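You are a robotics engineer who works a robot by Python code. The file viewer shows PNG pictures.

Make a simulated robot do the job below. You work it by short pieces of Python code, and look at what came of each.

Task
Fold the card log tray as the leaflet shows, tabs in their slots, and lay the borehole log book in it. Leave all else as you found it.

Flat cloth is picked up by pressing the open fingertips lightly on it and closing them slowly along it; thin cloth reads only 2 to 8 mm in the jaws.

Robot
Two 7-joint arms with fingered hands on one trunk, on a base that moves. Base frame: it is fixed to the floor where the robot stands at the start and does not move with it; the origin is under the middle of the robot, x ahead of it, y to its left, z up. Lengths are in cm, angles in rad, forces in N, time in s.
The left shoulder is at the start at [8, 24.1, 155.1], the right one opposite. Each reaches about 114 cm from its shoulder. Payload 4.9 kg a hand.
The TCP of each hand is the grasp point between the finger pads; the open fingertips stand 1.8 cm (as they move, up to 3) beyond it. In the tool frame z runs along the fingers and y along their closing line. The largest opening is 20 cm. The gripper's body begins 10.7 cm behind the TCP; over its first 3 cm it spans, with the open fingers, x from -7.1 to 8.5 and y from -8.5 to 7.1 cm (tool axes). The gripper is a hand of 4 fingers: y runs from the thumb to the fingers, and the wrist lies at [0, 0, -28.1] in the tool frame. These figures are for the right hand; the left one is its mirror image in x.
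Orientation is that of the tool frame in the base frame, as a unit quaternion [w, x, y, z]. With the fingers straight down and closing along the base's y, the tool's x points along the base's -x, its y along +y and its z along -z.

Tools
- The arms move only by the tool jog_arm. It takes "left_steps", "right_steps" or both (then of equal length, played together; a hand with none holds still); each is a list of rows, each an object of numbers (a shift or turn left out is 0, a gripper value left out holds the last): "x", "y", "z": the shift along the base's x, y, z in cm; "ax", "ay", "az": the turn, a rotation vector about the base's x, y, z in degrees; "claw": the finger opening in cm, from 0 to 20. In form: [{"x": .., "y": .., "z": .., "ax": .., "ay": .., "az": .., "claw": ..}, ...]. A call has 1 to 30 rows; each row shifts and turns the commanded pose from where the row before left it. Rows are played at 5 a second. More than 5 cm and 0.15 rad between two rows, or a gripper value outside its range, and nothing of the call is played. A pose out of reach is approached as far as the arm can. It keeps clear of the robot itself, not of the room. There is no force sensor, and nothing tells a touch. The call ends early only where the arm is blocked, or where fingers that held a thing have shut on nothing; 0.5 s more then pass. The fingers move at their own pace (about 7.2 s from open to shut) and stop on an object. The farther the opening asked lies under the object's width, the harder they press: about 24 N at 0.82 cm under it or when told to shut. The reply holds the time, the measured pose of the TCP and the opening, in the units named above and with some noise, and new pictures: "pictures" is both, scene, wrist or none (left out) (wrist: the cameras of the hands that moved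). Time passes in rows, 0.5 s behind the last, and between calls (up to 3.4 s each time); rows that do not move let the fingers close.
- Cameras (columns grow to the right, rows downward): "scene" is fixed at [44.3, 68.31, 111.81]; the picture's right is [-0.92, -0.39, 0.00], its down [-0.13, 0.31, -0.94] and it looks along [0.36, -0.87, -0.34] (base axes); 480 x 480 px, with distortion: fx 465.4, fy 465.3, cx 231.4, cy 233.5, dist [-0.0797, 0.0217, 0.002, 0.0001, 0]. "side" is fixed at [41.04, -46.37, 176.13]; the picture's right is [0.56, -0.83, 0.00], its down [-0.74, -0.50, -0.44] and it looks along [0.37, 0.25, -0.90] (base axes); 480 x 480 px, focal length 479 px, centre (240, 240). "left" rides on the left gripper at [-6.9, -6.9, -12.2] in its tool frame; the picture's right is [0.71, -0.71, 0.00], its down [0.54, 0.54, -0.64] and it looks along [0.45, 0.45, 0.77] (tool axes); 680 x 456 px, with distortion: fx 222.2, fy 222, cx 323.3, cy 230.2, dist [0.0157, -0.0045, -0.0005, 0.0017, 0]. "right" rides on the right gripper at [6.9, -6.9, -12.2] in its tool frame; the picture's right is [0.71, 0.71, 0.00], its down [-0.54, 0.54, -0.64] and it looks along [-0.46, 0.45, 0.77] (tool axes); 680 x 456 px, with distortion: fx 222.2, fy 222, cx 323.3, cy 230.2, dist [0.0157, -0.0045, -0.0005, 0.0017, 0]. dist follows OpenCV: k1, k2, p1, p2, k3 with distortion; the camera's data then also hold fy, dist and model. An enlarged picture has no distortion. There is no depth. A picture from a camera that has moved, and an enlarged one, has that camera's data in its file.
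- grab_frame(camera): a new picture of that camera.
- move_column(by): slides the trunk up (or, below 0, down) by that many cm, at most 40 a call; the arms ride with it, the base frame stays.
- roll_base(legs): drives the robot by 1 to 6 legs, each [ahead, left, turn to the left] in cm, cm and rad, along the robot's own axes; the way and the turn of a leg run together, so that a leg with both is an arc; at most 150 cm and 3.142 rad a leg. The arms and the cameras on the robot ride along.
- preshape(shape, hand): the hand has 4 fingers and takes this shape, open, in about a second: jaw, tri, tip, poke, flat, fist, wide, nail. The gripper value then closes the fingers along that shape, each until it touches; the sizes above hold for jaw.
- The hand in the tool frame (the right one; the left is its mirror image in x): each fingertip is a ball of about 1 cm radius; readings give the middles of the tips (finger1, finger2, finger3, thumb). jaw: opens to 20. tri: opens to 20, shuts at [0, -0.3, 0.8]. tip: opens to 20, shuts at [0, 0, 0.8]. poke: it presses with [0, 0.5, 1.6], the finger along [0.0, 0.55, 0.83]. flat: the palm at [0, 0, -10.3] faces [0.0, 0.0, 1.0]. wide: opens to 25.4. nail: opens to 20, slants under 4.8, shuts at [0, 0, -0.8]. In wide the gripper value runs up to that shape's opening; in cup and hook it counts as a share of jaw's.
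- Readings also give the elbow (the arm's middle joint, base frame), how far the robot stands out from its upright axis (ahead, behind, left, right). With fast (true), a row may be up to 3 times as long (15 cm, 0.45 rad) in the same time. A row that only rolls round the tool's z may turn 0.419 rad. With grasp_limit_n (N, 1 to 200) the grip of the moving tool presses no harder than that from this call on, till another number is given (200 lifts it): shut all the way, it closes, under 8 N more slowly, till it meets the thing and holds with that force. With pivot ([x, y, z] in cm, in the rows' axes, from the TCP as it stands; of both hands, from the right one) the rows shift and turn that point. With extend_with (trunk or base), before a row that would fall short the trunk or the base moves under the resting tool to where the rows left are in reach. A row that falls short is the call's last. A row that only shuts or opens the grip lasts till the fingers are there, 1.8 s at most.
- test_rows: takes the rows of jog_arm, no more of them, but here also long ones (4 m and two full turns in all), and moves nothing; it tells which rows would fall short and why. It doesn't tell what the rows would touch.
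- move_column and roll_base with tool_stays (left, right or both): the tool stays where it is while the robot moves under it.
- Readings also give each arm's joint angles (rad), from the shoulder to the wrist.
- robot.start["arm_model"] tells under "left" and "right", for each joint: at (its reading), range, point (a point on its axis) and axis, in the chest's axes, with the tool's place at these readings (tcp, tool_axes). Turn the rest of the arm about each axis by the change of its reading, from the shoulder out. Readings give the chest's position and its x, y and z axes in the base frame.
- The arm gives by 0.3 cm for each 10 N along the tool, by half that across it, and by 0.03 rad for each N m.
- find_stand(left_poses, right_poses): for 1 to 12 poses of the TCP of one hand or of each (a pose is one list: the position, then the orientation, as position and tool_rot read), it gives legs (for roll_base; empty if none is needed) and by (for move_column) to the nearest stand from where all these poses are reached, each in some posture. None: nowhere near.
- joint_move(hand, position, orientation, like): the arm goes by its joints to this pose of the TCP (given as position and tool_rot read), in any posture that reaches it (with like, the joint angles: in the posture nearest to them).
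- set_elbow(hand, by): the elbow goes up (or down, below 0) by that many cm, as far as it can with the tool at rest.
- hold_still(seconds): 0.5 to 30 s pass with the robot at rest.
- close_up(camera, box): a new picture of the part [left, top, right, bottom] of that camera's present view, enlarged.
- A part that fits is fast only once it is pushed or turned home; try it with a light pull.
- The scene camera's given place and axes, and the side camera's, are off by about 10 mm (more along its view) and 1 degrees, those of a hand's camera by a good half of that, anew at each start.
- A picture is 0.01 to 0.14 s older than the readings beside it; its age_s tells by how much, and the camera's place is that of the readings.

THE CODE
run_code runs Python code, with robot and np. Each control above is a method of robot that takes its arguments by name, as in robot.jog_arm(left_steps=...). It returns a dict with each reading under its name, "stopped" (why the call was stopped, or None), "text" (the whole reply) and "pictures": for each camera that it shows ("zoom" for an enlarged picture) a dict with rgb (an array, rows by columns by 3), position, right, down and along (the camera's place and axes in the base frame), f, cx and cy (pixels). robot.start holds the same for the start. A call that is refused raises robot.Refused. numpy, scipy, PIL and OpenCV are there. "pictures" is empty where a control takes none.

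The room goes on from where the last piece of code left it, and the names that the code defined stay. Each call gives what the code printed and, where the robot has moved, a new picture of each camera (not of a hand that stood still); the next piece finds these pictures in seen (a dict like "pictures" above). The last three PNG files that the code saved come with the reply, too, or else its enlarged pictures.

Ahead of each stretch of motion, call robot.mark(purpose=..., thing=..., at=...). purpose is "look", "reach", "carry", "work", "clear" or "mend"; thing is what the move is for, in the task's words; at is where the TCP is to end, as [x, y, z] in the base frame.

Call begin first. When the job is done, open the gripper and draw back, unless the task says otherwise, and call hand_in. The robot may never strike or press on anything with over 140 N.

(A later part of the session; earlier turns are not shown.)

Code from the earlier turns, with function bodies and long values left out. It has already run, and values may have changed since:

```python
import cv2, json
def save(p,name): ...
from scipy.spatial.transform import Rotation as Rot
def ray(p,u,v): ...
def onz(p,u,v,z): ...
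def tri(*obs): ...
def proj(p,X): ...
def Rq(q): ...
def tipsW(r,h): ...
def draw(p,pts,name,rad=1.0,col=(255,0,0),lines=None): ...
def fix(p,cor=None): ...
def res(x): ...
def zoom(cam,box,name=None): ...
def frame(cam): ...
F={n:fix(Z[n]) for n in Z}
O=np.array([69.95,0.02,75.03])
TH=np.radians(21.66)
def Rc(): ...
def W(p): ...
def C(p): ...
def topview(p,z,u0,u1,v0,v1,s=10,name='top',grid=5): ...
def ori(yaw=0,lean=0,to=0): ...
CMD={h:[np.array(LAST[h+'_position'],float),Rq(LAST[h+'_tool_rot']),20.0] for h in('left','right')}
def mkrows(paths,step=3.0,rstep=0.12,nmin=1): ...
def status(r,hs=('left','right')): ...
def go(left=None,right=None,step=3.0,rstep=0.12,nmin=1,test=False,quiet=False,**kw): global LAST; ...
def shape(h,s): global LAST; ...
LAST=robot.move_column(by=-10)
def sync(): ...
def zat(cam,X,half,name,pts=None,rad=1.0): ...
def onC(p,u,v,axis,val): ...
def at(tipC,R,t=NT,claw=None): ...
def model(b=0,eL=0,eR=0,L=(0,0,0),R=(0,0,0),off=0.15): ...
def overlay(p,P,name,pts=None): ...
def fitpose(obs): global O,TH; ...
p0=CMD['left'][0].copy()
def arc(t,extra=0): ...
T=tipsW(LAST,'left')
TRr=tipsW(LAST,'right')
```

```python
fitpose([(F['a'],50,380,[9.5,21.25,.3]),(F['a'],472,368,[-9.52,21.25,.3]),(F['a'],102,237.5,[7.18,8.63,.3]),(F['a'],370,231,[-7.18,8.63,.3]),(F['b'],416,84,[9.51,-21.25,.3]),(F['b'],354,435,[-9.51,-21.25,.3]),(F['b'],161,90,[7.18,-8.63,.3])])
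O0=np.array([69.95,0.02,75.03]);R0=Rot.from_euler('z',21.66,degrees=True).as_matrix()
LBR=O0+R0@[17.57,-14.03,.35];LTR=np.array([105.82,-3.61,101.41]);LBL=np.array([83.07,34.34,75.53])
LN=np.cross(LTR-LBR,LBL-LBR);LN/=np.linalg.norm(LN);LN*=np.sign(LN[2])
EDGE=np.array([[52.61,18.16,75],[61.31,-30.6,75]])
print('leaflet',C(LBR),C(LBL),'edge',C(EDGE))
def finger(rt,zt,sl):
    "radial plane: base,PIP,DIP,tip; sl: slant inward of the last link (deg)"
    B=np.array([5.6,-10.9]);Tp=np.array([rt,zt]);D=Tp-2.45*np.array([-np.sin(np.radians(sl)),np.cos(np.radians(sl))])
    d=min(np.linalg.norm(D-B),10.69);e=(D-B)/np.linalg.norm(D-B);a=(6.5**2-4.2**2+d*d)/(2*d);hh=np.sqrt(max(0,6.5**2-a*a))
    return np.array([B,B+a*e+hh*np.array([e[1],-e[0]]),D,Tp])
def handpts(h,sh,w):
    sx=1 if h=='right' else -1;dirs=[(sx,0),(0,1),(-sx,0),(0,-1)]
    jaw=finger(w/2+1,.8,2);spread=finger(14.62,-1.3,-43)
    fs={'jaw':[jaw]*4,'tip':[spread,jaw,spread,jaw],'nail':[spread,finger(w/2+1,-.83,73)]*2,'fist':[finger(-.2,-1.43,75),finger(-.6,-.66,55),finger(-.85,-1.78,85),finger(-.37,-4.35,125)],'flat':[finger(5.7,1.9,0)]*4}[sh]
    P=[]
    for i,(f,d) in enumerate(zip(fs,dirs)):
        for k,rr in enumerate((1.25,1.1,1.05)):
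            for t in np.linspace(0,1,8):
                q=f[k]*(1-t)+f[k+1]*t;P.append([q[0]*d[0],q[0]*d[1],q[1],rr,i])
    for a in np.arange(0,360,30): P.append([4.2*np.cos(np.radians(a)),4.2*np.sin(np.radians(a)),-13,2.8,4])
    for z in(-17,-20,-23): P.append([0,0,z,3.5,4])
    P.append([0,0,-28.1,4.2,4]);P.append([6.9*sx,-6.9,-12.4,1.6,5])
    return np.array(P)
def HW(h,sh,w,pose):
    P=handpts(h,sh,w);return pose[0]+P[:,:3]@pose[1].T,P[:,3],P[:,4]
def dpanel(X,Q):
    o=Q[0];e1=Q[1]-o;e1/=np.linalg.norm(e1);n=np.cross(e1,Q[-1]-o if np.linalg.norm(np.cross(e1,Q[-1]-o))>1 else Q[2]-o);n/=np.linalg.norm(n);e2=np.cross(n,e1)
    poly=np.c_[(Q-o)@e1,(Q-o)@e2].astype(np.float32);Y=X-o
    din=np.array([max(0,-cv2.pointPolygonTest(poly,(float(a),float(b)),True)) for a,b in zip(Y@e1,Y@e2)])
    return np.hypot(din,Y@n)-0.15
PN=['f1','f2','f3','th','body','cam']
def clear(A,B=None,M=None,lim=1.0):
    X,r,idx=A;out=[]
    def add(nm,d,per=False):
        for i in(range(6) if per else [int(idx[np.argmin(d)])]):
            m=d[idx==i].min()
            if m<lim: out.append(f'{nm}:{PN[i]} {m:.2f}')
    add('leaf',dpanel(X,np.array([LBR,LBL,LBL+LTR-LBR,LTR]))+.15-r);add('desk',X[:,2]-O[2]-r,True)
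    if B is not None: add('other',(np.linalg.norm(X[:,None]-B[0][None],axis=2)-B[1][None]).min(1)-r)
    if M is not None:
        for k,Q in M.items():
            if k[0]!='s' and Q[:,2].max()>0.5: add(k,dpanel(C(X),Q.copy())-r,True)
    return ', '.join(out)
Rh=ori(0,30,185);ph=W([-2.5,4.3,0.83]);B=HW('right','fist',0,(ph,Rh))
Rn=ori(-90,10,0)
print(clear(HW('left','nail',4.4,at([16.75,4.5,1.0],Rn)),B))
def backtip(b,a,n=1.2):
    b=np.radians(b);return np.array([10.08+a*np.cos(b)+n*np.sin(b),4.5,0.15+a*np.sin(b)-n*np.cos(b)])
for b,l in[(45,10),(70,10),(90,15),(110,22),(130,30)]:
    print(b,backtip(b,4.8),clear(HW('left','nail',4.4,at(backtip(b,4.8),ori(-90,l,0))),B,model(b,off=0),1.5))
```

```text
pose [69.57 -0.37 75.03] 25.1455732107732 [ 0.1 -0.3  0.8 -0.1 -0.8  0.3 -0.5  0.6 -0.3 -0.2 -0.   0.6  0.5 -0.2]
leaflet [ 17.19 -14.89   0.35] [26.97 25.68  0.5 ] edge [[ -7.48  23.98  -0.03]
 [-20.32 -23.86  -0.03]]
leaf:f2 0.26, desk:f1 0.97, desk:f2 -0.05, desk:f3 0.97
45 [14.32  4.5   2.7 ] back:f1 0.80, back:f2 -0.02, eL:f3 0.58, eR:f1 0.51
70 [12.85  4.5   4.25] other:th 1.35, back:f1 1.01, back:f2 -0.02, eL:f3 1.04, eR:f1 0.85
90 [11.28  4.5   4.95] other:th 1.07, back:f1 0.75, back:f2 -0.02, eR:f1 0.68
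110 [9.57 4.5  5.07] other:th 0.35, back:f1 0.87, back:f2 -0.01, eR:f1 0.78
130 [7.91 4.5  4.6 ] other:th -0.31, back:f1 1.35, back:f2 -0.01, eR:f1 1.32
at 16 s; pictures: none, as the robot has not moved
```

```python
robot.mark(purpose='mend',thing='back wall of the card log tray',at=at([16.7,4.4,1.1],Rn)[0].tolist())
go(left=[at([16.3,6.3,2.6],ori(-90,8,0)),at([16.5,4.4,2.4],ori(-90,9,0))],right=[(W([0.3,-3.5,1.8]),None,None),(W([-3,4.3,2.0]),Rh,None)],step=[1,2.5],quiet=True)
LAST=robot.move_column(by=-7,tool_stays='both');status(LAST);sync()
go(left=[at([16.7,4.4,1.15],Rn)],right=[(W([-3,4.3,0.1]),Rh,None)],step=0.45)
print(clear(HW('left','nail',4.4,(np.array(LAST['left_position']),Rq(LAST['left_tool_rot'])))))
T=tipsW(LAST,'left');zat('left',T[1],3,'c');
```

```text
t 19.8 stopped None
left C [13.25  4.64  2.11] err [0.06 0.24 0.03] rot err [-0.3   0.04  0.11] w 4.65 q [-0.136, 0.801, -0.08, 0.752, 0.155, -1.672, 0.635]
   tipsC [[13.43, -9.98, 3.46], [16.5, 4.65, 2.41], [13.45, 19.27, 3.33], [10.2, 4.63, 3.38]] tool [[-14.62, -0.05, -1.28], [0.01, 3.17, -0.81], [14.63, 0.02, -1.32], [-0.01, -3.21, -0.78]]
right C [-3.03  4.25  2.1 ] err [-0.03 -0.05  0.1 ] rot err [ 0.02 -0.13 -0.27] w 0.0 q [-0.171, 0.08, -0.257, 1.778, 0.063, -1.33, -1.573]
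   tipsC [[-3.69, 4.25, 3.36], [-2.05, 3.46, 3.38], [-4.78, 3.0, 3.21], [-5.29, 4.36, 6.0]] tool [[-0.06, 0.06, -1.42], [-1.5, -0.74, -0.65], [0.94, -1.18, -1.89], [0.0, 0.3, -4.5]]
t 21.2 stopped None
left C [13.32  4.3   0.99] err [-0.06 -0.1   0.1 ] rot err [ 0.3  -0.17  0.26] w 4.65 q [-0.141, 0.843, -0.079, 0.642, 0.157, -1.621, 0.63]
   tipsC [[13.56, -10.32, 2.18], [16.58, 4.33, 1.25], [13.5, 18.93, 2.36], [10.29, 4.27, 2.31]] tool [[-14.62, -0.05, -1.28], [0.01, 3.17, -0.81], [14.63, 0.02, -1.32], [-0.01, -3.21, -0.78]]
right C [-3.13  4.29  0.82] err [-0.13 -0.01  0.72] rot err [-0.11  0.34  0.17] w 0.0 q [-0.171, 0.08, -0.257, 1.747, 0.068, -1.307, -1.585]
   tipsC [[-3.67, 4.28, 2.25], [-2.14, 3.51, 2.09], [-4.86, 3.04, 1.95], [-5.15, 4.59, 4.41]] tool [[-0.24, 0.05, -1.51], [-1.5, -0.74, -0.65], [0.94, -1.18, -1.89], [-0.01, 0.48, -4.1]]
leaf:f2 0.46, desk:f2 0.21
at 21 s; pictures: scene, right, left, side, c.png
```

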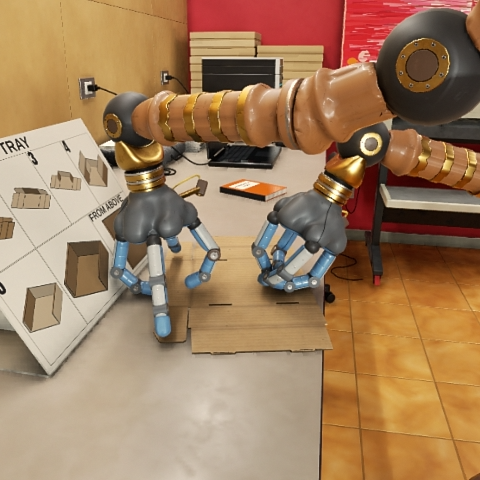

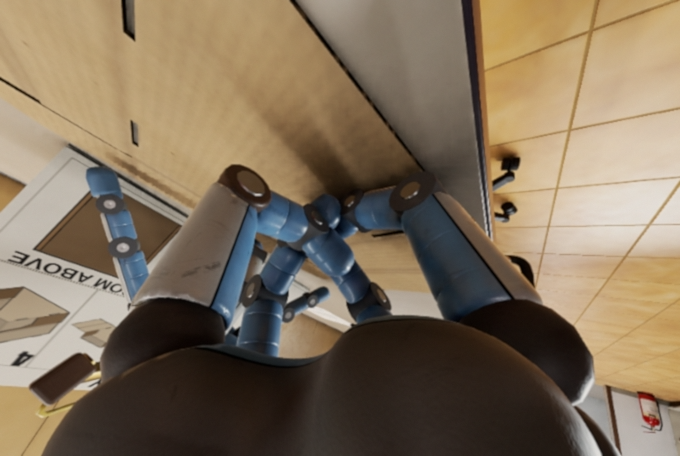

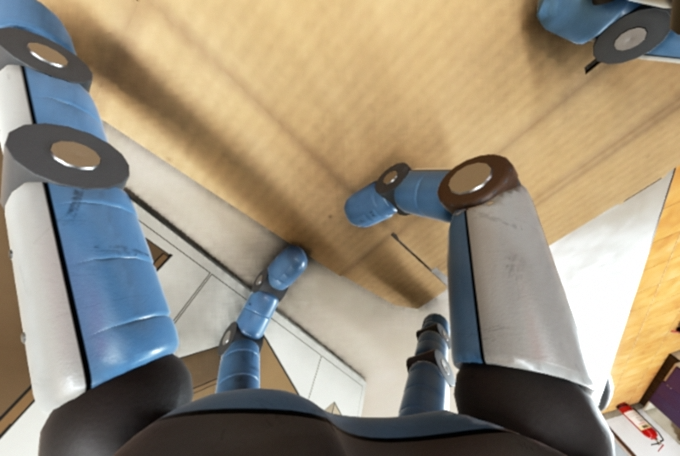

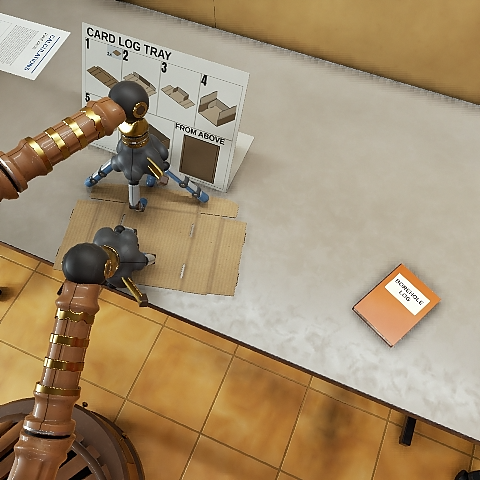

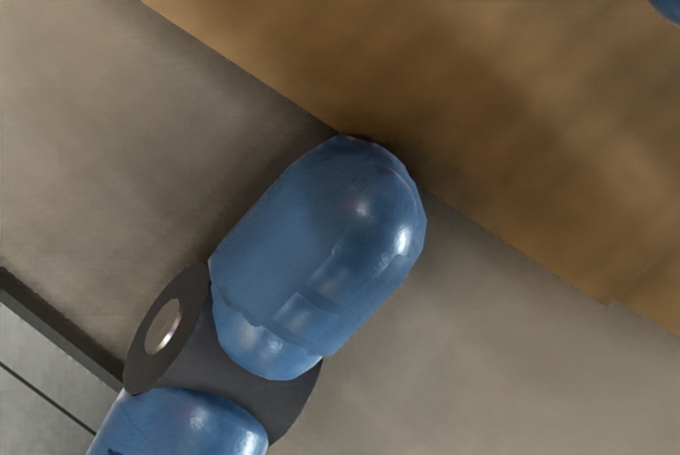

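```python
robot.mark(purpose='work',thing='back wall of the card log tray',at=at([15.6,4.4,0.95],Rn)[0].tolist())
go(left=[at([16.85,4.4,0.9],Rn),at([15.6,4.4,0.95],Rn)],step=0.25)
T=tipsW(LAST,'left')
z=zat('scene',W([13,12,1]),8,'a');overlay(z,model(),'a');z=zat('side',W([10,-13,0]),10,'b');overlay(z,model(),'b');zat('left',T[1],3,'c');
```

```text
t 23.4 stopped None
left C [12.22  4.36  0.93] err [-0.06 -0.04  0.24] rot err [ 0.3  -0.17  0.26] w 4.72 q [-0.147, 0.808, -0.079, 0.707, 0.157, -1.651, 0.641]
   tipsC [[12.46, -10.27, 2.12], [15.48, 4.38, 1.19], [12.4, 18.98, 2.3], [9.19, 4.33, 2.25]] tool [[-14.62, -0.05, -1.28], [0.01, 3.17, -0.81], [14.63, 0.02, -1.32], [-0.01, -3.21, -0.78]]
right C [-3.13  4.3   0.82] err [-0.13  0.    0.72] rot err [-0.11  0.34  0.17] w 0.0 q [-0.171, 0.082, -0.257, 1.747, 0.07, -1.309, -1.583]
   tipsC [[-3.66, 4.28, 2.25], [-2.13, 3.52, 2.09], [-4.86, 3.05, 1.95], [-5.32, 4.42, 4.59]] tool [[-0.24, 0.05, -1.51], [-1.5, -0.74, -0.65], [0.94, -1.18, -1.89], [0.05, 0.31, -4.35]]
at 23 s; pictures: scene, left, side, a.png, b.png, c.png
```

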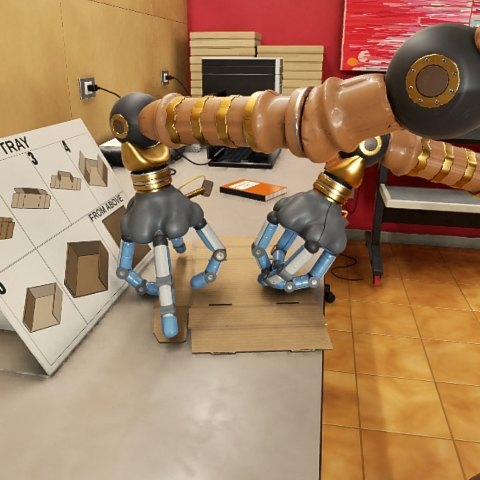

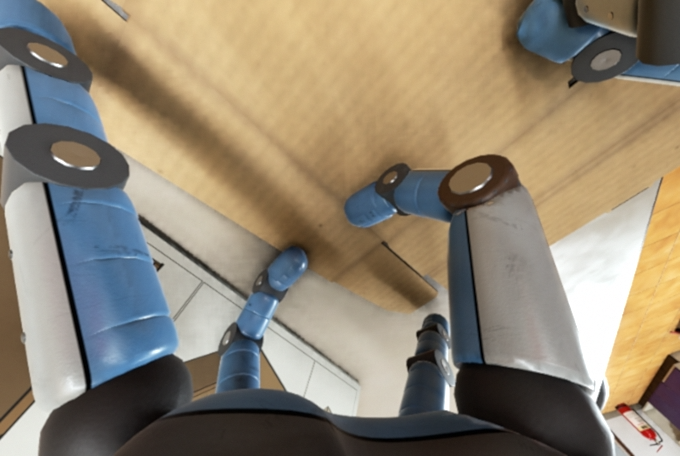

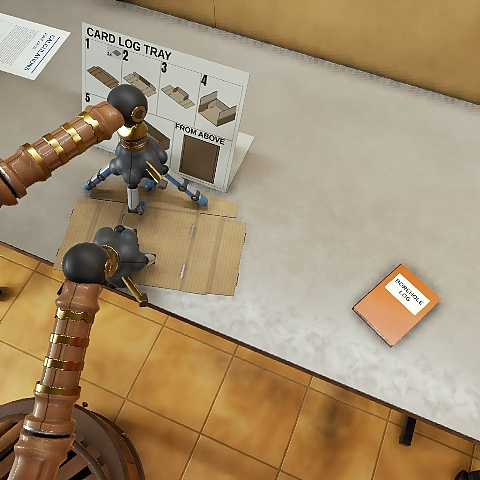

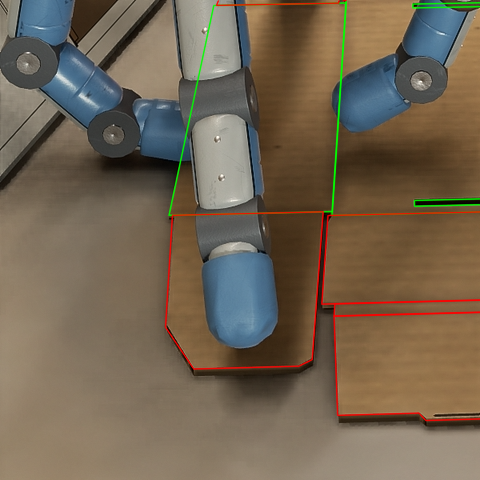

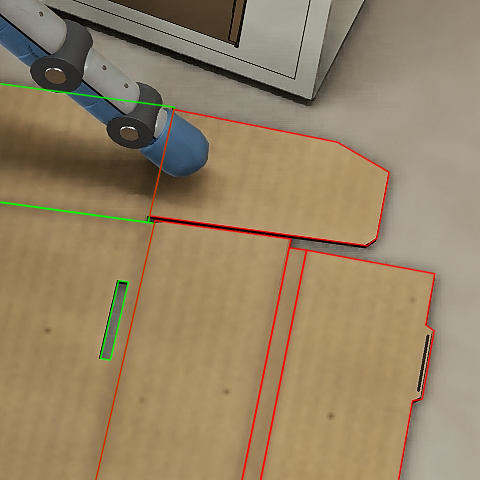

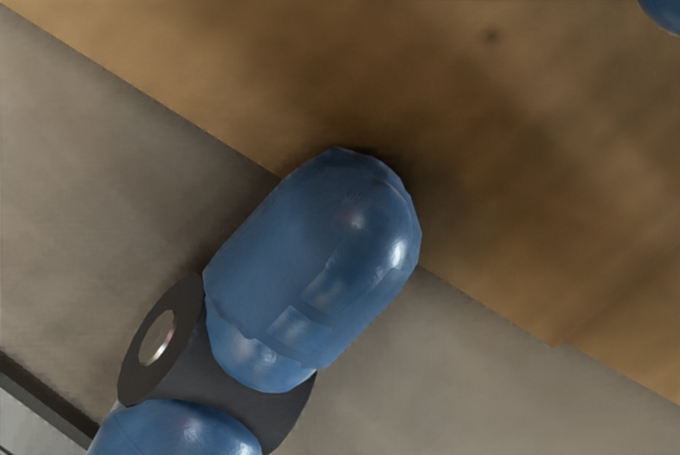

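```python
print(onC(F['a'],113,133,1,5.4),onC(F['a'],28,61,1,5.6),onC(F['a'],421,79,1,5.35))
zat('scene',W([17.5,4.4,1]),3,'a');zat('scene',T[3],3,'b',T);zat('right',T[1],3.5,'c');
```

```text
[18.12  5.4   1.66] [20.92  5.6   4.72] [6.86 5.35 3.57]
at 23 s; pictures: a.png, b.png, c.png
```

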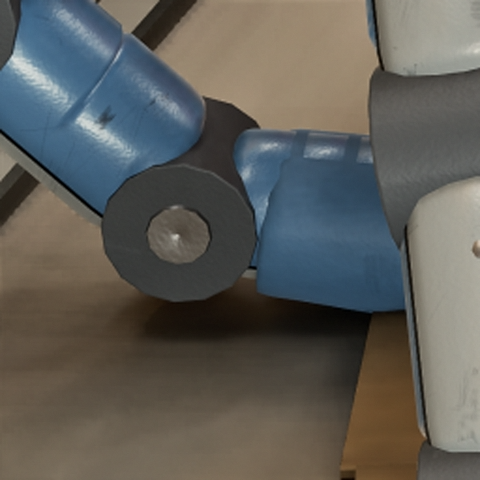

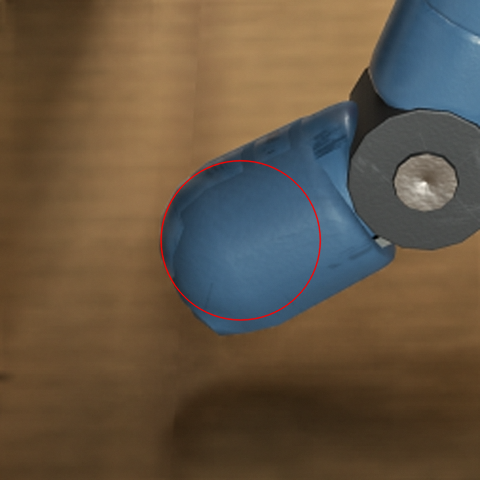

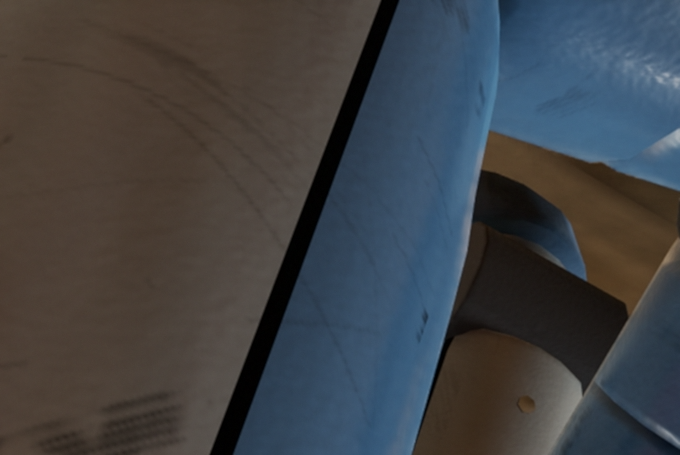

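```python
Rn=ori(-90,4.5,0)
robot.mark(purpose='mend',thing='back wall of the card log tray',at=at([17.25,4.4,0.6],Rn)[0].tolist())
go(left=[at([16.0,4.4,1.5],ori(-90,8,0)),at([17.25,4.4,1.4],Rn),at([17.25,4.4,0.6],Rn)],step=[0.8,0.7,0.3])
T=tipsW(LAST,'left');zat('left',T[1],3,'b')
robot.mark(purpose='work',thing='back wall of the card log tray',at=at([15.7,4.4,0.6],Rn)[0].tolist())
go(left=[at([15.7,4.4,0.6],Rn)],step=0.3)
T=tipsW(LAST,'left')
z=zat('scene',W([15,8,1]),6,'a');overlay(z,model(),'a');zat('left',T[1],3,'c');
```

```text
t 25.1 stopped None
left C [14.09  4.25  0.3 ] err [ 0.12 -0.15  0.27] rot err [ 0.01 -0.01  0.21] w 4.63 q [-0.143, 0.778, -0.099, 0.754, 0.117, -1.59, 0.654]
   tipsC [[14.2, -10.37, 1.58], [17.25, 4.3, 1.02], [14.16, 18.88, 1.62], [10.95, 4.23, 1.33]] tool [[-14.62, -0.05, -1.28], [0.04, 3.09, -0.96], [14.63, 0.02, -1.32], [-0.01, -3.21, -0.78]]
right C [-3.12  4.34  0.82] err [-0.12  0.04  0.72] rot err [-0.11  0.34  0.17] w 0.0 q [-0.171, 0.082, -0.257, 1.745, 0.07, -1.309, -1.583]
   tipsC [[-3.72, 4.3, 2.24], [-2.12, 3.56, 2.09], [-4.81, 2.97, 1.93], [-5.23, 4.63, 4.4]] tool [[-0.18, 0.03, -1.53], [-1.5, -0.74, -0.65], [0.91, -1.3, -1.86], [0.07, 0.47, -4.14]]
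t 26.8 stopped None
left C [13.01  4.28  0.54] err [ 0.59 -0.12  0.51] rot err [-0.18 -0.55  0.44] w 4.97 q [-0.148, 0.728, -0.101, 0.852, 0.112, -1.627, 0.67]
   tipsC [[13.16, -10.33, 1.87], [16.75, 4.22, 0.82], [13.01, 18.92, 1.81], [9.87, 4.25, 1.54]] tool [[-14.62, -0.05, -1.28], [-0.09, 3.71, -0.54], [14.63, 0.02, -1.32], [-0.01, -3.21, -0.78]]
right C [-3.12  4.34  0.82] err [-0.12  0.04  0.72] rot err [-0.14  0.45  0.4 ] w 0.0 q [-0.171, 0.082, -0.257, 1.747, 0.07, -1.309, -1.583]
   tipsC [[-3.71, 4.3, 2.24], [-2.12, 3.57, 2.09], [-4.8, 2.96, 1.94], [-5.12, 4.56, 4.53]] tool [[-0.18, 0.03, -1.53], [-1.5, -0.74, -0.65], [0.91, -1.3, -1.86], [-0.08, 0.41, -4.2]]
at 27 s; pictures: scene, left, side, b.png, a.png, c.png
```

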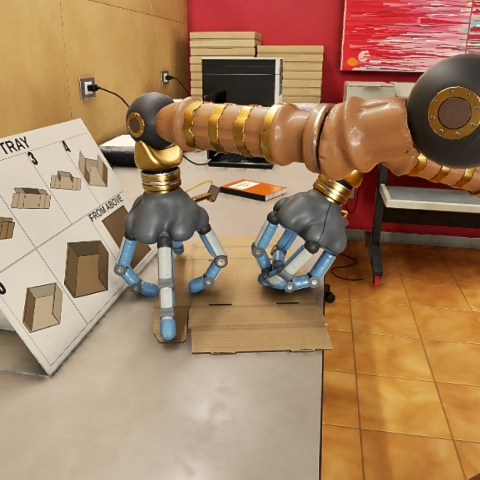

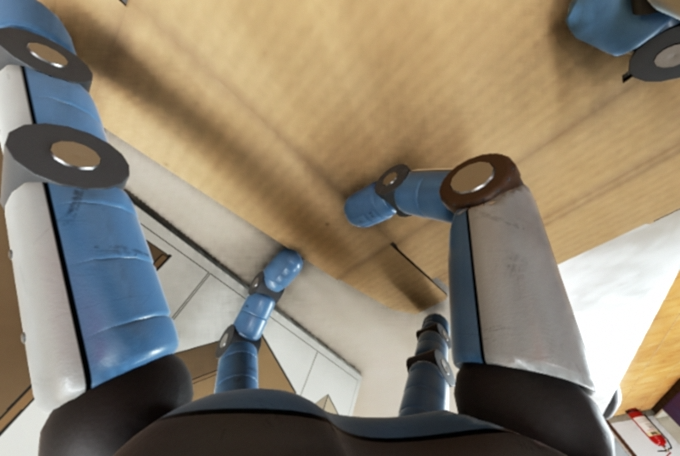

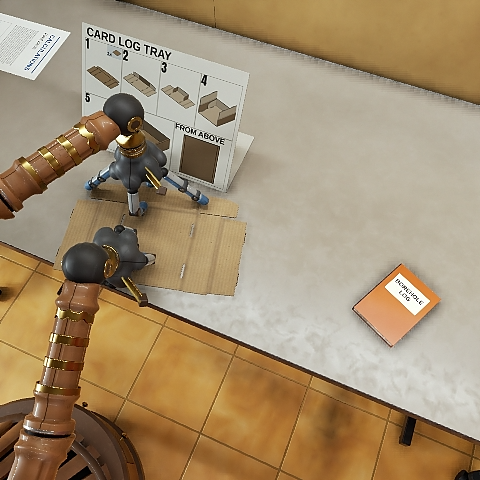

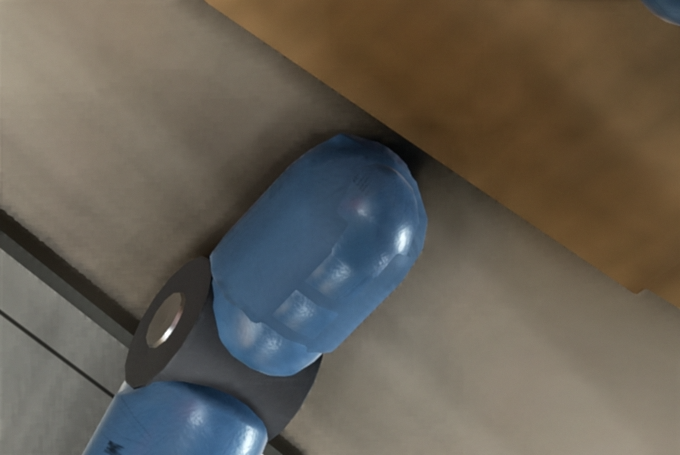

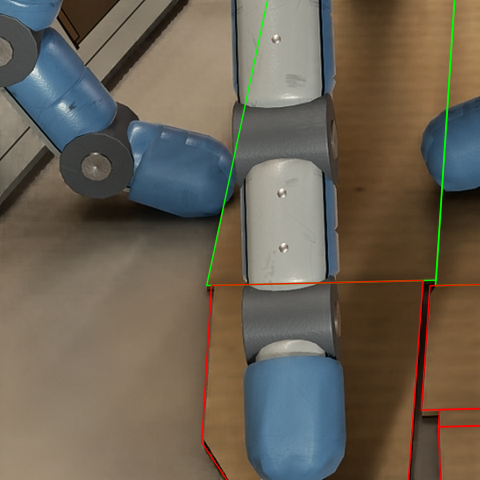

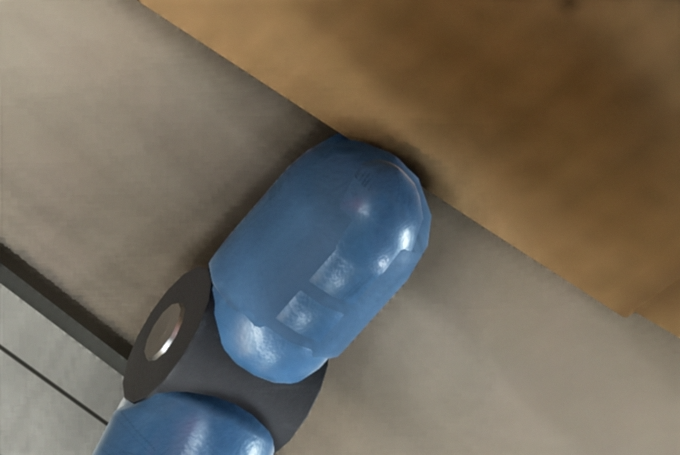

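```python
p0=CMD['left'][0].copy()+[0,0,0.35]
robot.mark(purpose='work',thing='back wall of the card log tray',at=arc(16).tolist())
go(left=[(arc(t,0.1),None,None) for t in(0,3,6,9,12,16)],step=1)
T=tipsW(LAST,'left')
z=zat('scene',W([15,8,1]),7,'a');overlay(z,model(),'a');zat('left',T[1],3,'c');
```

```text
t 28.6 stopped None
left C [12.    4.35  2.04] err [-0.11 -0.05  0.09] rot err [-0.07  0.34  0.37] w 4.34 q [-0.15, 0.71, -0.099, 0.918, 0.115, -1.686, 0.677]
   tipsC [[12.15, -10.27, 3.34], [13.86, 4.4, 3.67], [12.03, 18.98, 3.34], [8.76, 4.34, 3.02]] tool [[-14.62, -0.05, -1.28], [0.04, 1.72, -1.78], [14.63, 0.02, -1.32], [0.01, -3.31, -0.7]]
right C [-3.33  4.44  0.9 ] err [-0.33  0.14  0.8 ] rot err [-0.19  0.61  0.25] w 0.0 q [-0.171, 0.08, -0.257, 1.749, 0.068, -1.312, -1.581]
   tipsC [[-3.87, 4.38, 2.22], [-2.36, 3.6, 2.26], [-5.01, 3.07, 2.02], [-5.42, 4.65, 4.57]] tool [[-0.17, 0.0, -1.42], [-1.51, -0.8, -0.75], [0.91, -1.3, -1.86], [0.03, 0.39, -4.21]]
at 29 s; pictures: scene, left, side, a.png, c.png
```

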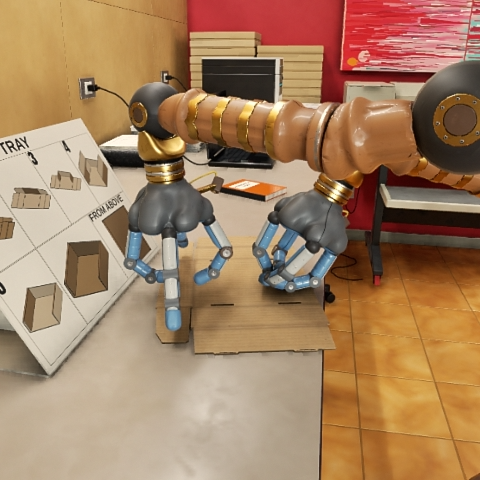

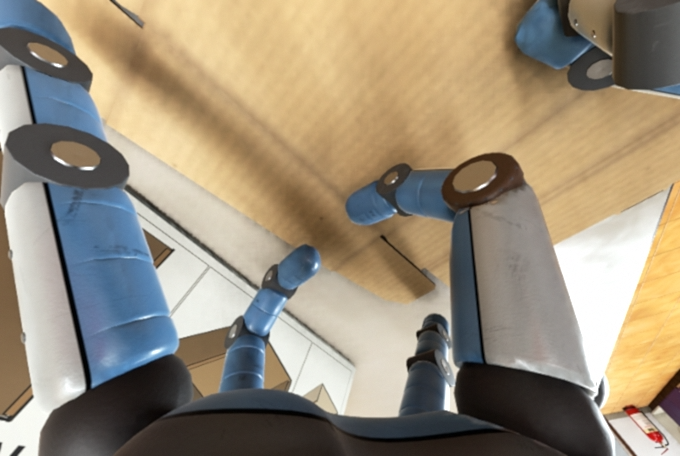

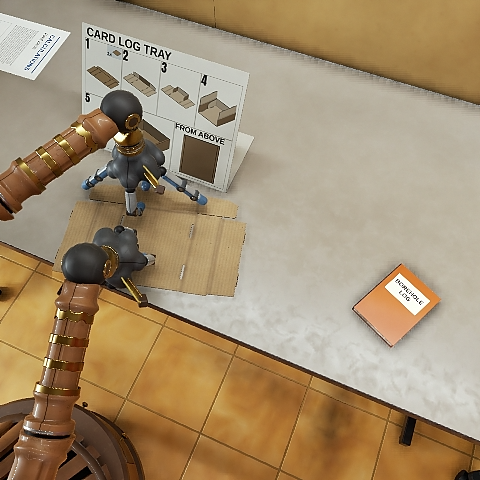

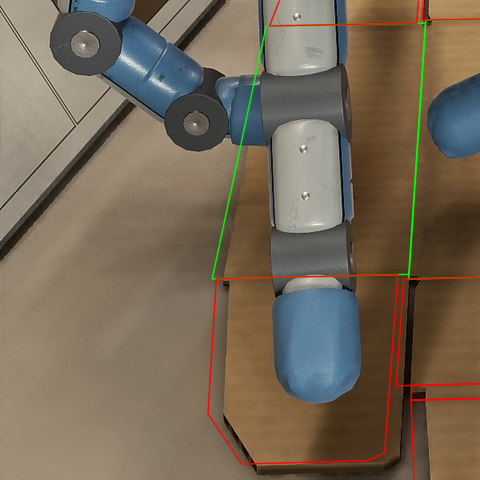

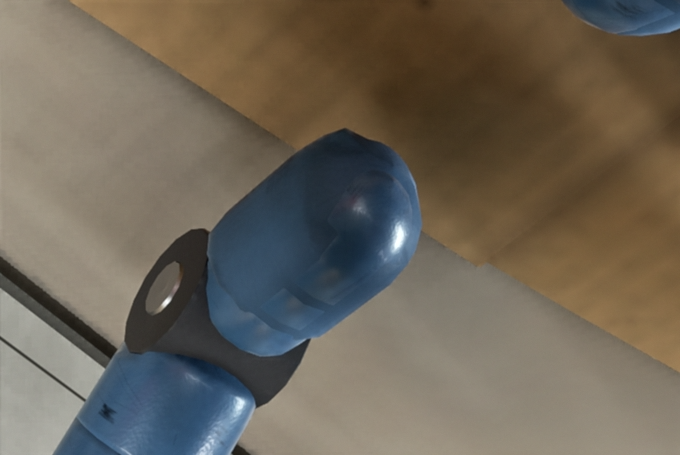

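```python
robot.mark(purpose='reach',thing='card log tray blank',at=W([9,8,6]).tolist())
go(left=[(W([11,5,4.5]),None,None),(W([8.5,9,6]),ori(-80,6,20),None)],right=[(W([-3,3.5,3]),None,None),(W([-2.5,-7,6]),ori(0,25,215),None)],step=2.5,quiet=True)
shape('left','poke');shape('right','poke');status(LAST)
zoom('scene',[100,110,360,370],'a');zoom('side',[50,110,260,320],'b');
```

```text
left poke 0.0 [[-3.23, 0.01, -3.7], [-0.05, 3.18, -3.47], [3.17, -0.03, -3.75], [-0.11, 0.4, 0.62]] None
right poke 0.0 [[3.32, 0.14, -3.53], [-0.36, 3.21, -3.59], [-3.22, -0.07, -3.63], [-0.04, -0.43, 0.8]] None
t 33.7 stopped None
left C [8.42 9.   6.07] err [-0.08 -0.    0.07] rot err [ 0.14  0.26 -0.03] w 0.0 q [-0.129, 0.555, -0.044, 1.283, 0.115, -1.897, 0.813]
   tipsC [[9.44, 5.8, 9.98], [12.15, 9.67, 9.55], [8.36, 12.41, 9.98], [8.24, 9.02, 5.26]] tool [[-3.39, 0.03, -3.89], [-0.04, 3.39, -3.86], [3.31, 0.1, -3.99], [0.06, -0.09, 0.82]]
right C [-2.62 -6.93  6.08] err [-0.12  0.07  0.08] rot err [-0.14 -0.1   0.13] w 0.0 q [-0.007, 0.272, -0.124, 1.658, 0.377, -1.637, -1.801]
   tipsC [[-6.96, -7.51, 8.16], [-3.68, -4.69, 10.23], [-0.86, -8.0, 10.47], [-2.29, -7.15, 5.27]] tool [[3.32, 0.14, -3.53], [-0.36, 3.21, -3.59], [-3.22, -0.07, -3.63], [-0.04, -0.43, 0.8]]
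at 34 s; pictures: scene, right, left, side, a.png, b.png
```

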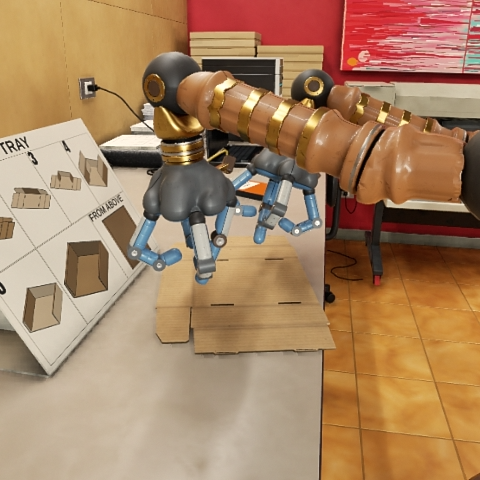

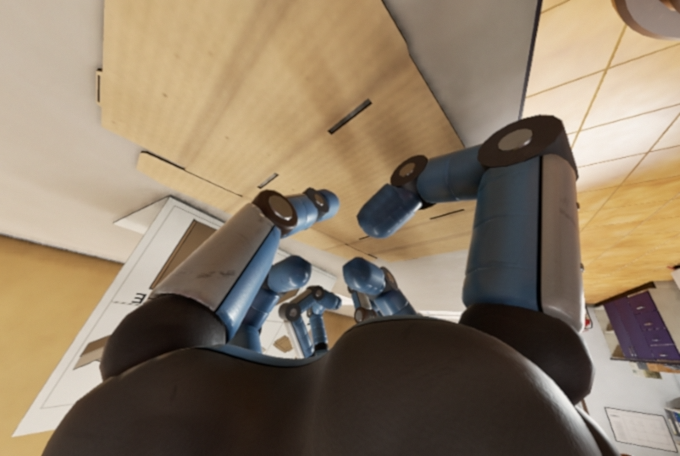

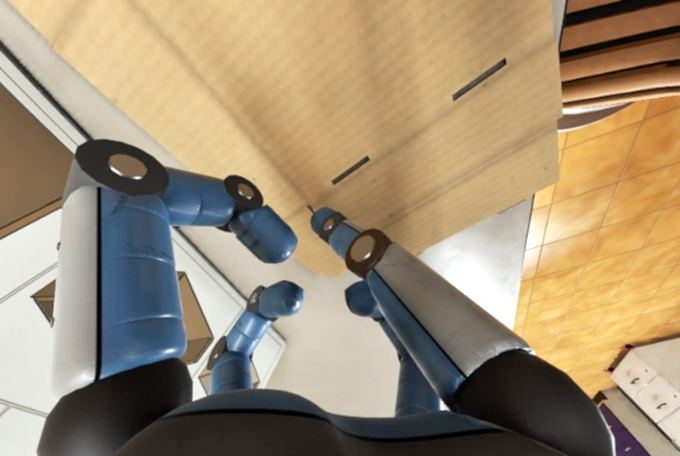

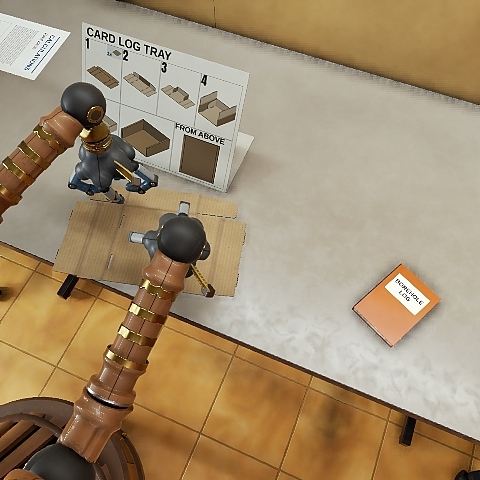

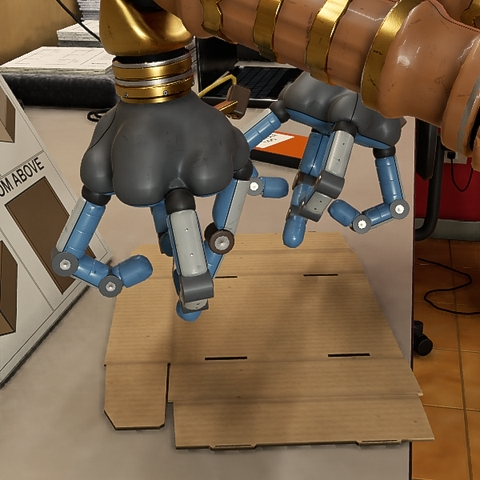

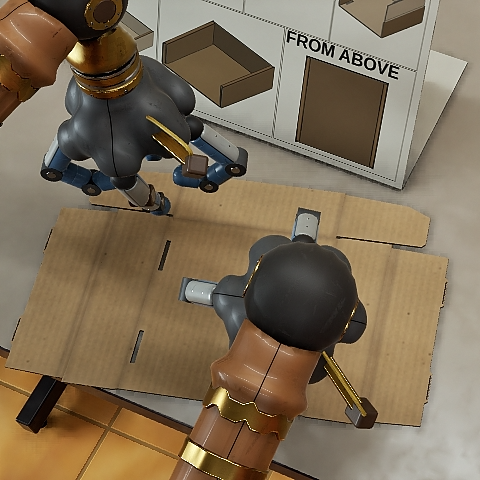

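```python
fitpose([(F['a'],176,446,[9.5,21.25,.3]),(F['a'],435,438,[-9.52,21.25,.3]),(F['a'],205,358,[7.18,8.63,.3]),(F['a'],370,354.5,[-7.18,8.63,.3]),(F['b'],447,254,[9.51,-21.25,.3]),(F['b'],419,425,[-9.51,-21.25,.3]),(F['b'],167,240,[7.18,8.63,.3])])
_hp=handpts
def handpts(h,sh,w):
    if sh!='poke': return _hp(h,sh,w)
    sx=1 if h=='right' else -1;dirs=[(sx,0),(0,1),(-sx,0),(0,-1)]
    c=np.array([[5.6,-10.9],[9.1,-5.0],[5.35,-2.6],[3.3,-3.75]]);t=np.array([[5.6,-10.9],[3.7,-4.7],[1.55,-1.25],[0.2,0.8]]);P=[]
    for i,(f,d) in enumerate(zip([c,c,c,t],dirs)):
        for k,rr in enumerate((1.25,1.1,1.05)):
            for s in np.linspace(0,1,8):
                q=f[k]*(1-s)+f[k+1]*s;P.append([q[0]*d[0],q[0]*d[1],q[1],rr,i])
    Q=_hp(h,'jaw',0);return np.r_[np.array(P),Q[Q[:,4]>3]]
PK=np.array([0,-0.2,0.8])
def pk(tip,R): return at(tip,R,PK)
RL=ori(-80,24,10);RR=ori(55,24,145)
pl=[pk([6,11,2.0],RL),pk([6,11,1.0],RL)];pr=[pk([-7.5,-5,2.0],RR),pk([-7.5,-5,1.0],RR)]
print(clear(HW('left','poke',0,pl[-1]),HW('right','poke',0,pr[-1]),lim=3));print(clear(HW('right','poke',0,pr[-1]),lim=3))
go(left=pl,right=pr,test=True);
```

```text
pose [69.34 -0.36 75.03] 25.85879340571924 [ 0.1  1.5  0.4  0.3 -0.3  1.8 -0.7  0.5  0.4  2.3  1.2 -1.   1.1  0.3]
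desk:f1 2.92, desk:f2 0.75, desk:f3 2.92, desk:th -0.05
desk:f1 2.92, desk:f2 0.75, desk:f3 2.92, desk:th -0.05
11 every row is in reach
left fingertips at the last pose, as now bent (base frame): [[73.6, 10.6, 80.3], [74.1, 15.2, 78.9], [69.6, 16.1, 80.3], [70.0, 12.2, 76.0]]
right fingertips at the last pose, as now bent (base frame): [[62.1, -11.2, 79.9], [59.9, -7.0, 78.5], [63.3, -4.7, 80.0], [64.9, -8.2, 76.1]]
at 34 s; pictures: scene, side
```

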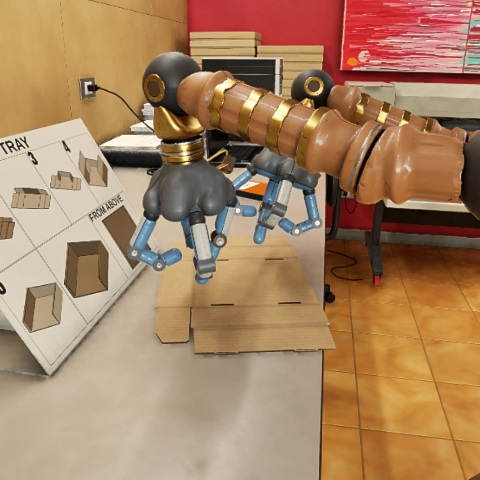

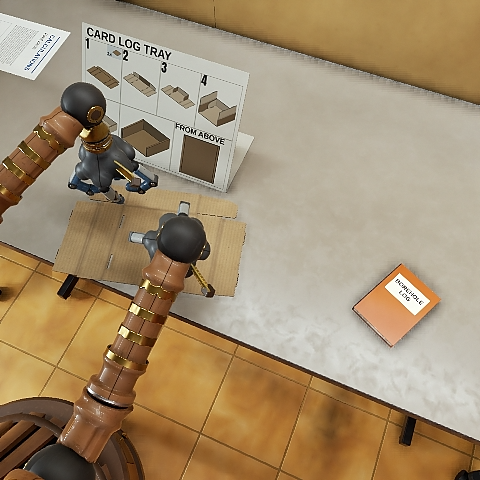

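```python
robot.mark(purpose='reach',thing='card log tray blank',at=pl[-1][0].tolist())
go(left=pl,right=pr,step=[2,0.4])
O1,TH1=O.copy(),TH;O2=np.array([60.1,-1.0,75.03]);TH2=np.radians(10.1)
def moved(pose,s):
    Rz=Rot.from_euler('z',(TH2-TH1)*s).as_matrix();return (O1+(O2-O1)*s+Rz@(pose[0]-O1),Rz@pose[1],None)
go(left=[moved(pl[-1],s) for s in(.33,.66,1)],right=[moved(pr[-1],s) for s in(.33,.66,1)],test=True)
robot.mark(purpose='work',thing='card log tray blank',at=moved(pr[-1],1)[0].tolist())
go(left=[moved(pl[-1],.35)],right=[moved(pr[-1],.35)],step=0.7)
O=O1+(O2-O1)*.35;TH=TH1+(TH2-TH1)*.35
z=zoom('scene',[130,170,360,400]);overlay(z,model(),'a');z=zoom('side',[45,130,255,340]);overlay(z,model(),'b')
```

```text
t 36.6 stopped None
left C [ 6.63 11.1   2.  ] err [0.13 0.01 0.35] rot err [-0.02  0.11  0.02] w 0.0 q [-0.089, 0.642, 0.04, 0.976, 0.255, -1.939, 0.738]
   tipsC [[8.81, 8.04, 5.54], [11.24, 11.87, 4.14], [7.75, 14.66, 5.6], [6.21, 11.09, 1.29]] tool [[-3.39, 0.03, -3.89], [-0.04, 3.39, -3.86], [3.31, 0.1, -3.99], [0.06, -0.09, 0.82]]
right C [-8.07 -4.55  1.91] err [-0.15  0.16  0.26] rot err [-0.09  0.04 -0.17] w 0.0 q [-0.016, 0.08, -0.391, 1.808, -0.194, -1.522, -2.595]
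   tipsC [[-11.3, -6.49, 5.48], [-11.93, -1.87, 4.05], [-7.38, -0.86, 5.43], [-7.8, -4.75, 1.17]] tool [[3.46, -0.06, -3.87], [0.04, 3.42, -3.87], [-3.4, -0.01, -3.86], [0.01, 0.0, 0.81]]
6 every row is in reach
left fingertips at the last pose, as now bent (base frame): [[67.2, 8.4, 80.3], [68.9, 12.6, 78.9], [64.8, 14.8, 80.3], [64.2, 10.9, 76.0]]
right fingertips at the last pose, as now bent (base frame): [[50.2, -9.6, 80.1], [48.8, -5.1, 78.8], [53.0, -3.3, 80.2], [53.3, -7.2, 75.9]]
t 38.3 stopped None
left C [ 4.71 11.63  1.99] err [0.18 0.01 0.34] rot err [-0.05  0.21  0.03] w 0.0 q [-0.094, 0.606, 0.014, 1.04, 0.253, -1.983, 0.677]
   tipsC [[6.59, 8.38, 5.53], [9.37, 11.96, 4.12], [6.17, 15.07, 5.59], [4.49, 11.59, 1.2]] tool [[-3.39, 0.03, -3.89], [-0.04, 3.39, -3.86], [3.31, 0.1, -3.99], [-0.02, 0.12, 0.81]]
right C [-11.16  -2.81   2.05] err [ 0.18 -0.1   0.4 ] rot err [-0.26 -0.34  0.37] w 0.0 q [-0.037, 0.012, -0.407, 1.88, -0.265, -1.552, -2.487]
   tipsC [[-14.57, -4.46, 5.6], [-14.79, 0.2, 4.16], [-10.18, 0.81, 5.57], [-10.91, -3.04, 1.31]] tool [[3.46, -0.06, -3.87], [0.04, 3.42, -3.87], [-3.4, -0.01, -3.86], [0.01, 0.0, 0.81]]
at 38 s; pictures: scene, right, left, side, a.png, b.png
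```

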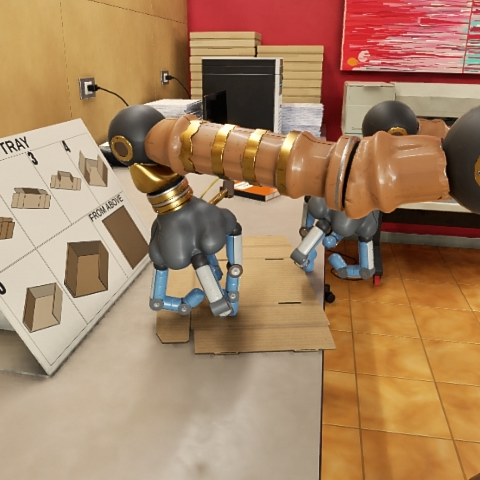

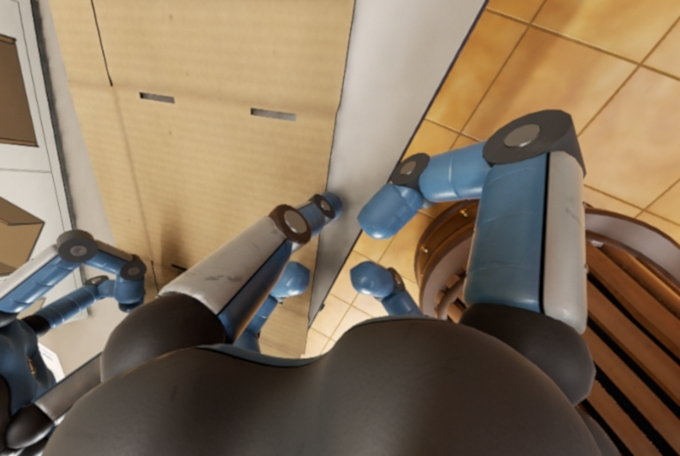

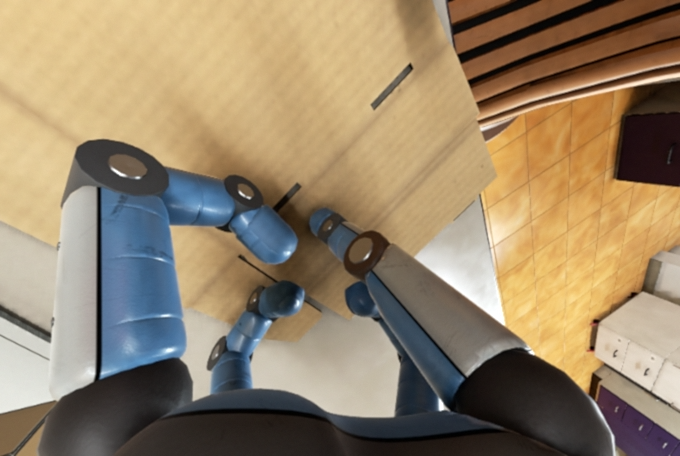

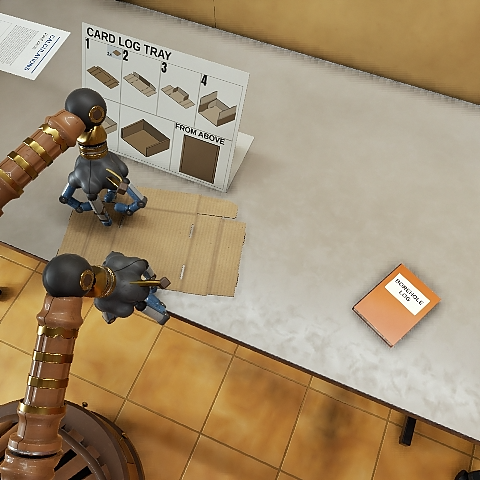

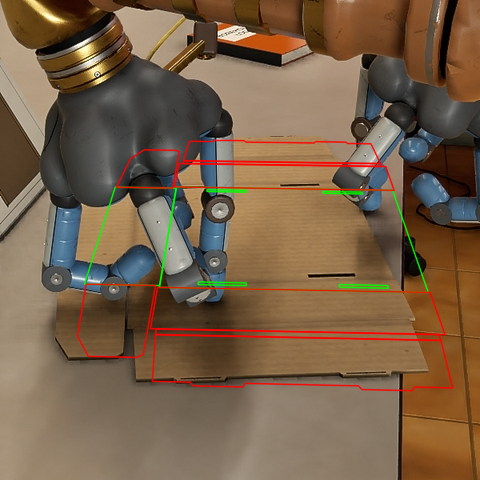

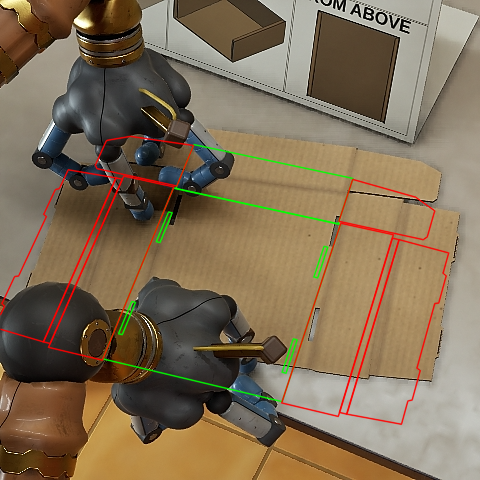

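```python
O,TH=O1.copy(),TH1
RL=ori(-150);RR=ori(55)
pl=[pk([5,12.5,2.6],ori(-88,20,10)),pk([10.9,19.9,2.4],RL),pk([10.9,19.9,0.8],RL)];pr=[pk([-10,-4,2.8],ori(52,20,145)),pk([10.9,-19.9,2.4],RR),pk([10.9,-19.9,0.8],RR)]
print(clear(HW('left','poke',0,pl[-1]),lim=3));print(clear(HW('right','poke',0,pr[-1]),lim=3))
robot.mark(purpose='mend',thing='card log tray blank',at=pr[-1][0].tolist())
r=go(left=pl,right=pr,test=True)
if 'every row' in r['text']:
    go(left=pl,right=pr,step=[1.5,2.8,0.6])
    z=zoom('scene',[130,170,360,400]);overlay(z,model(),'a');z=zoom('side',[45,130,255,340]);overlay(z,model(),'b')
```

```text
desk:th -0.25
desk:th -0.25
12 right hand would fall short: row 12 (row 12: the arm is stretched; short by 0.9 cm and 0.0 rad; the last pose is in reach with the trunk moved by -5.0 cm; with extend_with the robot looks for a place from which the rows are in reach)
left fingertips at the last pose, as now bent (base frame): [[68.8, 19.4, 80.6], [73.5, 20.3, 80.6], [72.6, 25.0, 80.6], [70.7, 22.1, 75.9]]
right fingertips at the last pose, as now bent (base frame): [[87.0, -16.9, 80.4], [84.2, -12.9, 80.5], [88.1, -10.1, 80.5], [87.5, -13.5, 75.8]]
at 38 s; pictures: scene, side
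```

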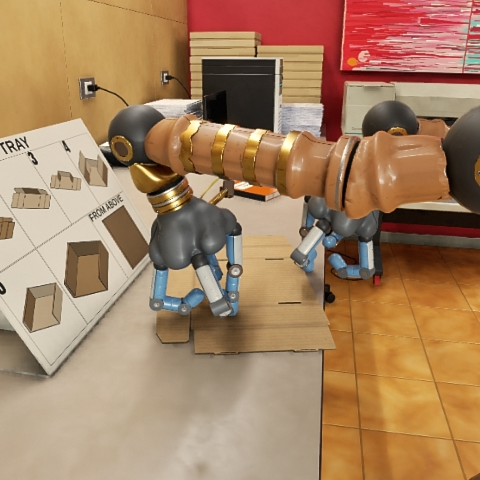

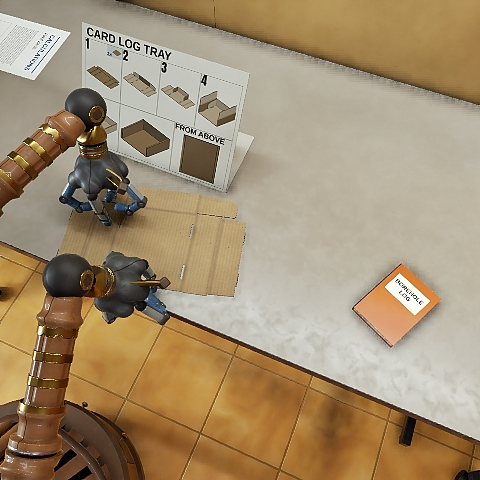

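```python
RR=ori(55,13,145)
pr=[pk([-10,-4,2.8],ori(52,20,145)),pk([10.9,-19.9,2.4],RR),pk([10.9,-19.9,0.8],RR)]
r=go(left=pl,right=pr,test=True)
if 'every row' in r['text']:
    go(left=pl,right=pr,step=[1.5,2.8,0.6])
    z=zoom('scene',[130,170,360,400]);overlay(z,model(),'a');z=zoom('side',[55,120,275,340]);overlay(z,model(),'b')
```

```text
12 every row is in reach
left fingertips at the last pose, as now bent (base frame): [[68.8, 19.4, 80.6], [73.5, 20.3, 80.6], [72.6, 25.0, 80.6], [70.7, 22.1, 75.9]]
right fingertips at the last pose, as now bent (base frame): [[85.9, -16.8, 80.3], [83.2, -12.8, 79.6], [87.0, -10.0, 80.4], [87.5, -13.5, 75.8]]
t 41.8 stopped None
left C [11.09 19.72  1.84] err [ 0.09 -0.01  0.24] rot err [0.   0.   0.19] w 0.0 q [0.175, 0.412, -0.29, 1.428, 0.115, -1.817, -0.473]
   tipsC [[8.18, 17.99, 5.73], [12.76, 16.77, 5.7], [14.01, 21.29, 5.83], [11.16, 19.59, 1.18]] tool [[-3.39, 0.03, -3.89], [-0.04, 3.39, -3.86], [3.31, 0.1, -3.99], [-0.01, 0.14, 0.66]]
right C [ 10.66 -19.8    1.79] err [ 0.07 -0.12  0.26] rot err [ 0.09 -0.29  0.02] w 0.0 q [-0.014, 0.719, -0.311, 0.908, 0.113, -1.384, -2.717]
   tipsC [[8.0, -22.18, 5.56], [7.18, -17.43, 4.78], [11.89, -16.53, 5.56], [10.72, -19.86, 1.12]] tool [[3.46, -0.06, -3.87], [0.04, 3.42, -3.87], [-3.4, -0.01, -3.86], [0.02, 0.08, 0.67]]
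at 42 s; pictures: scene, right, left, side, a.png, b.png
```

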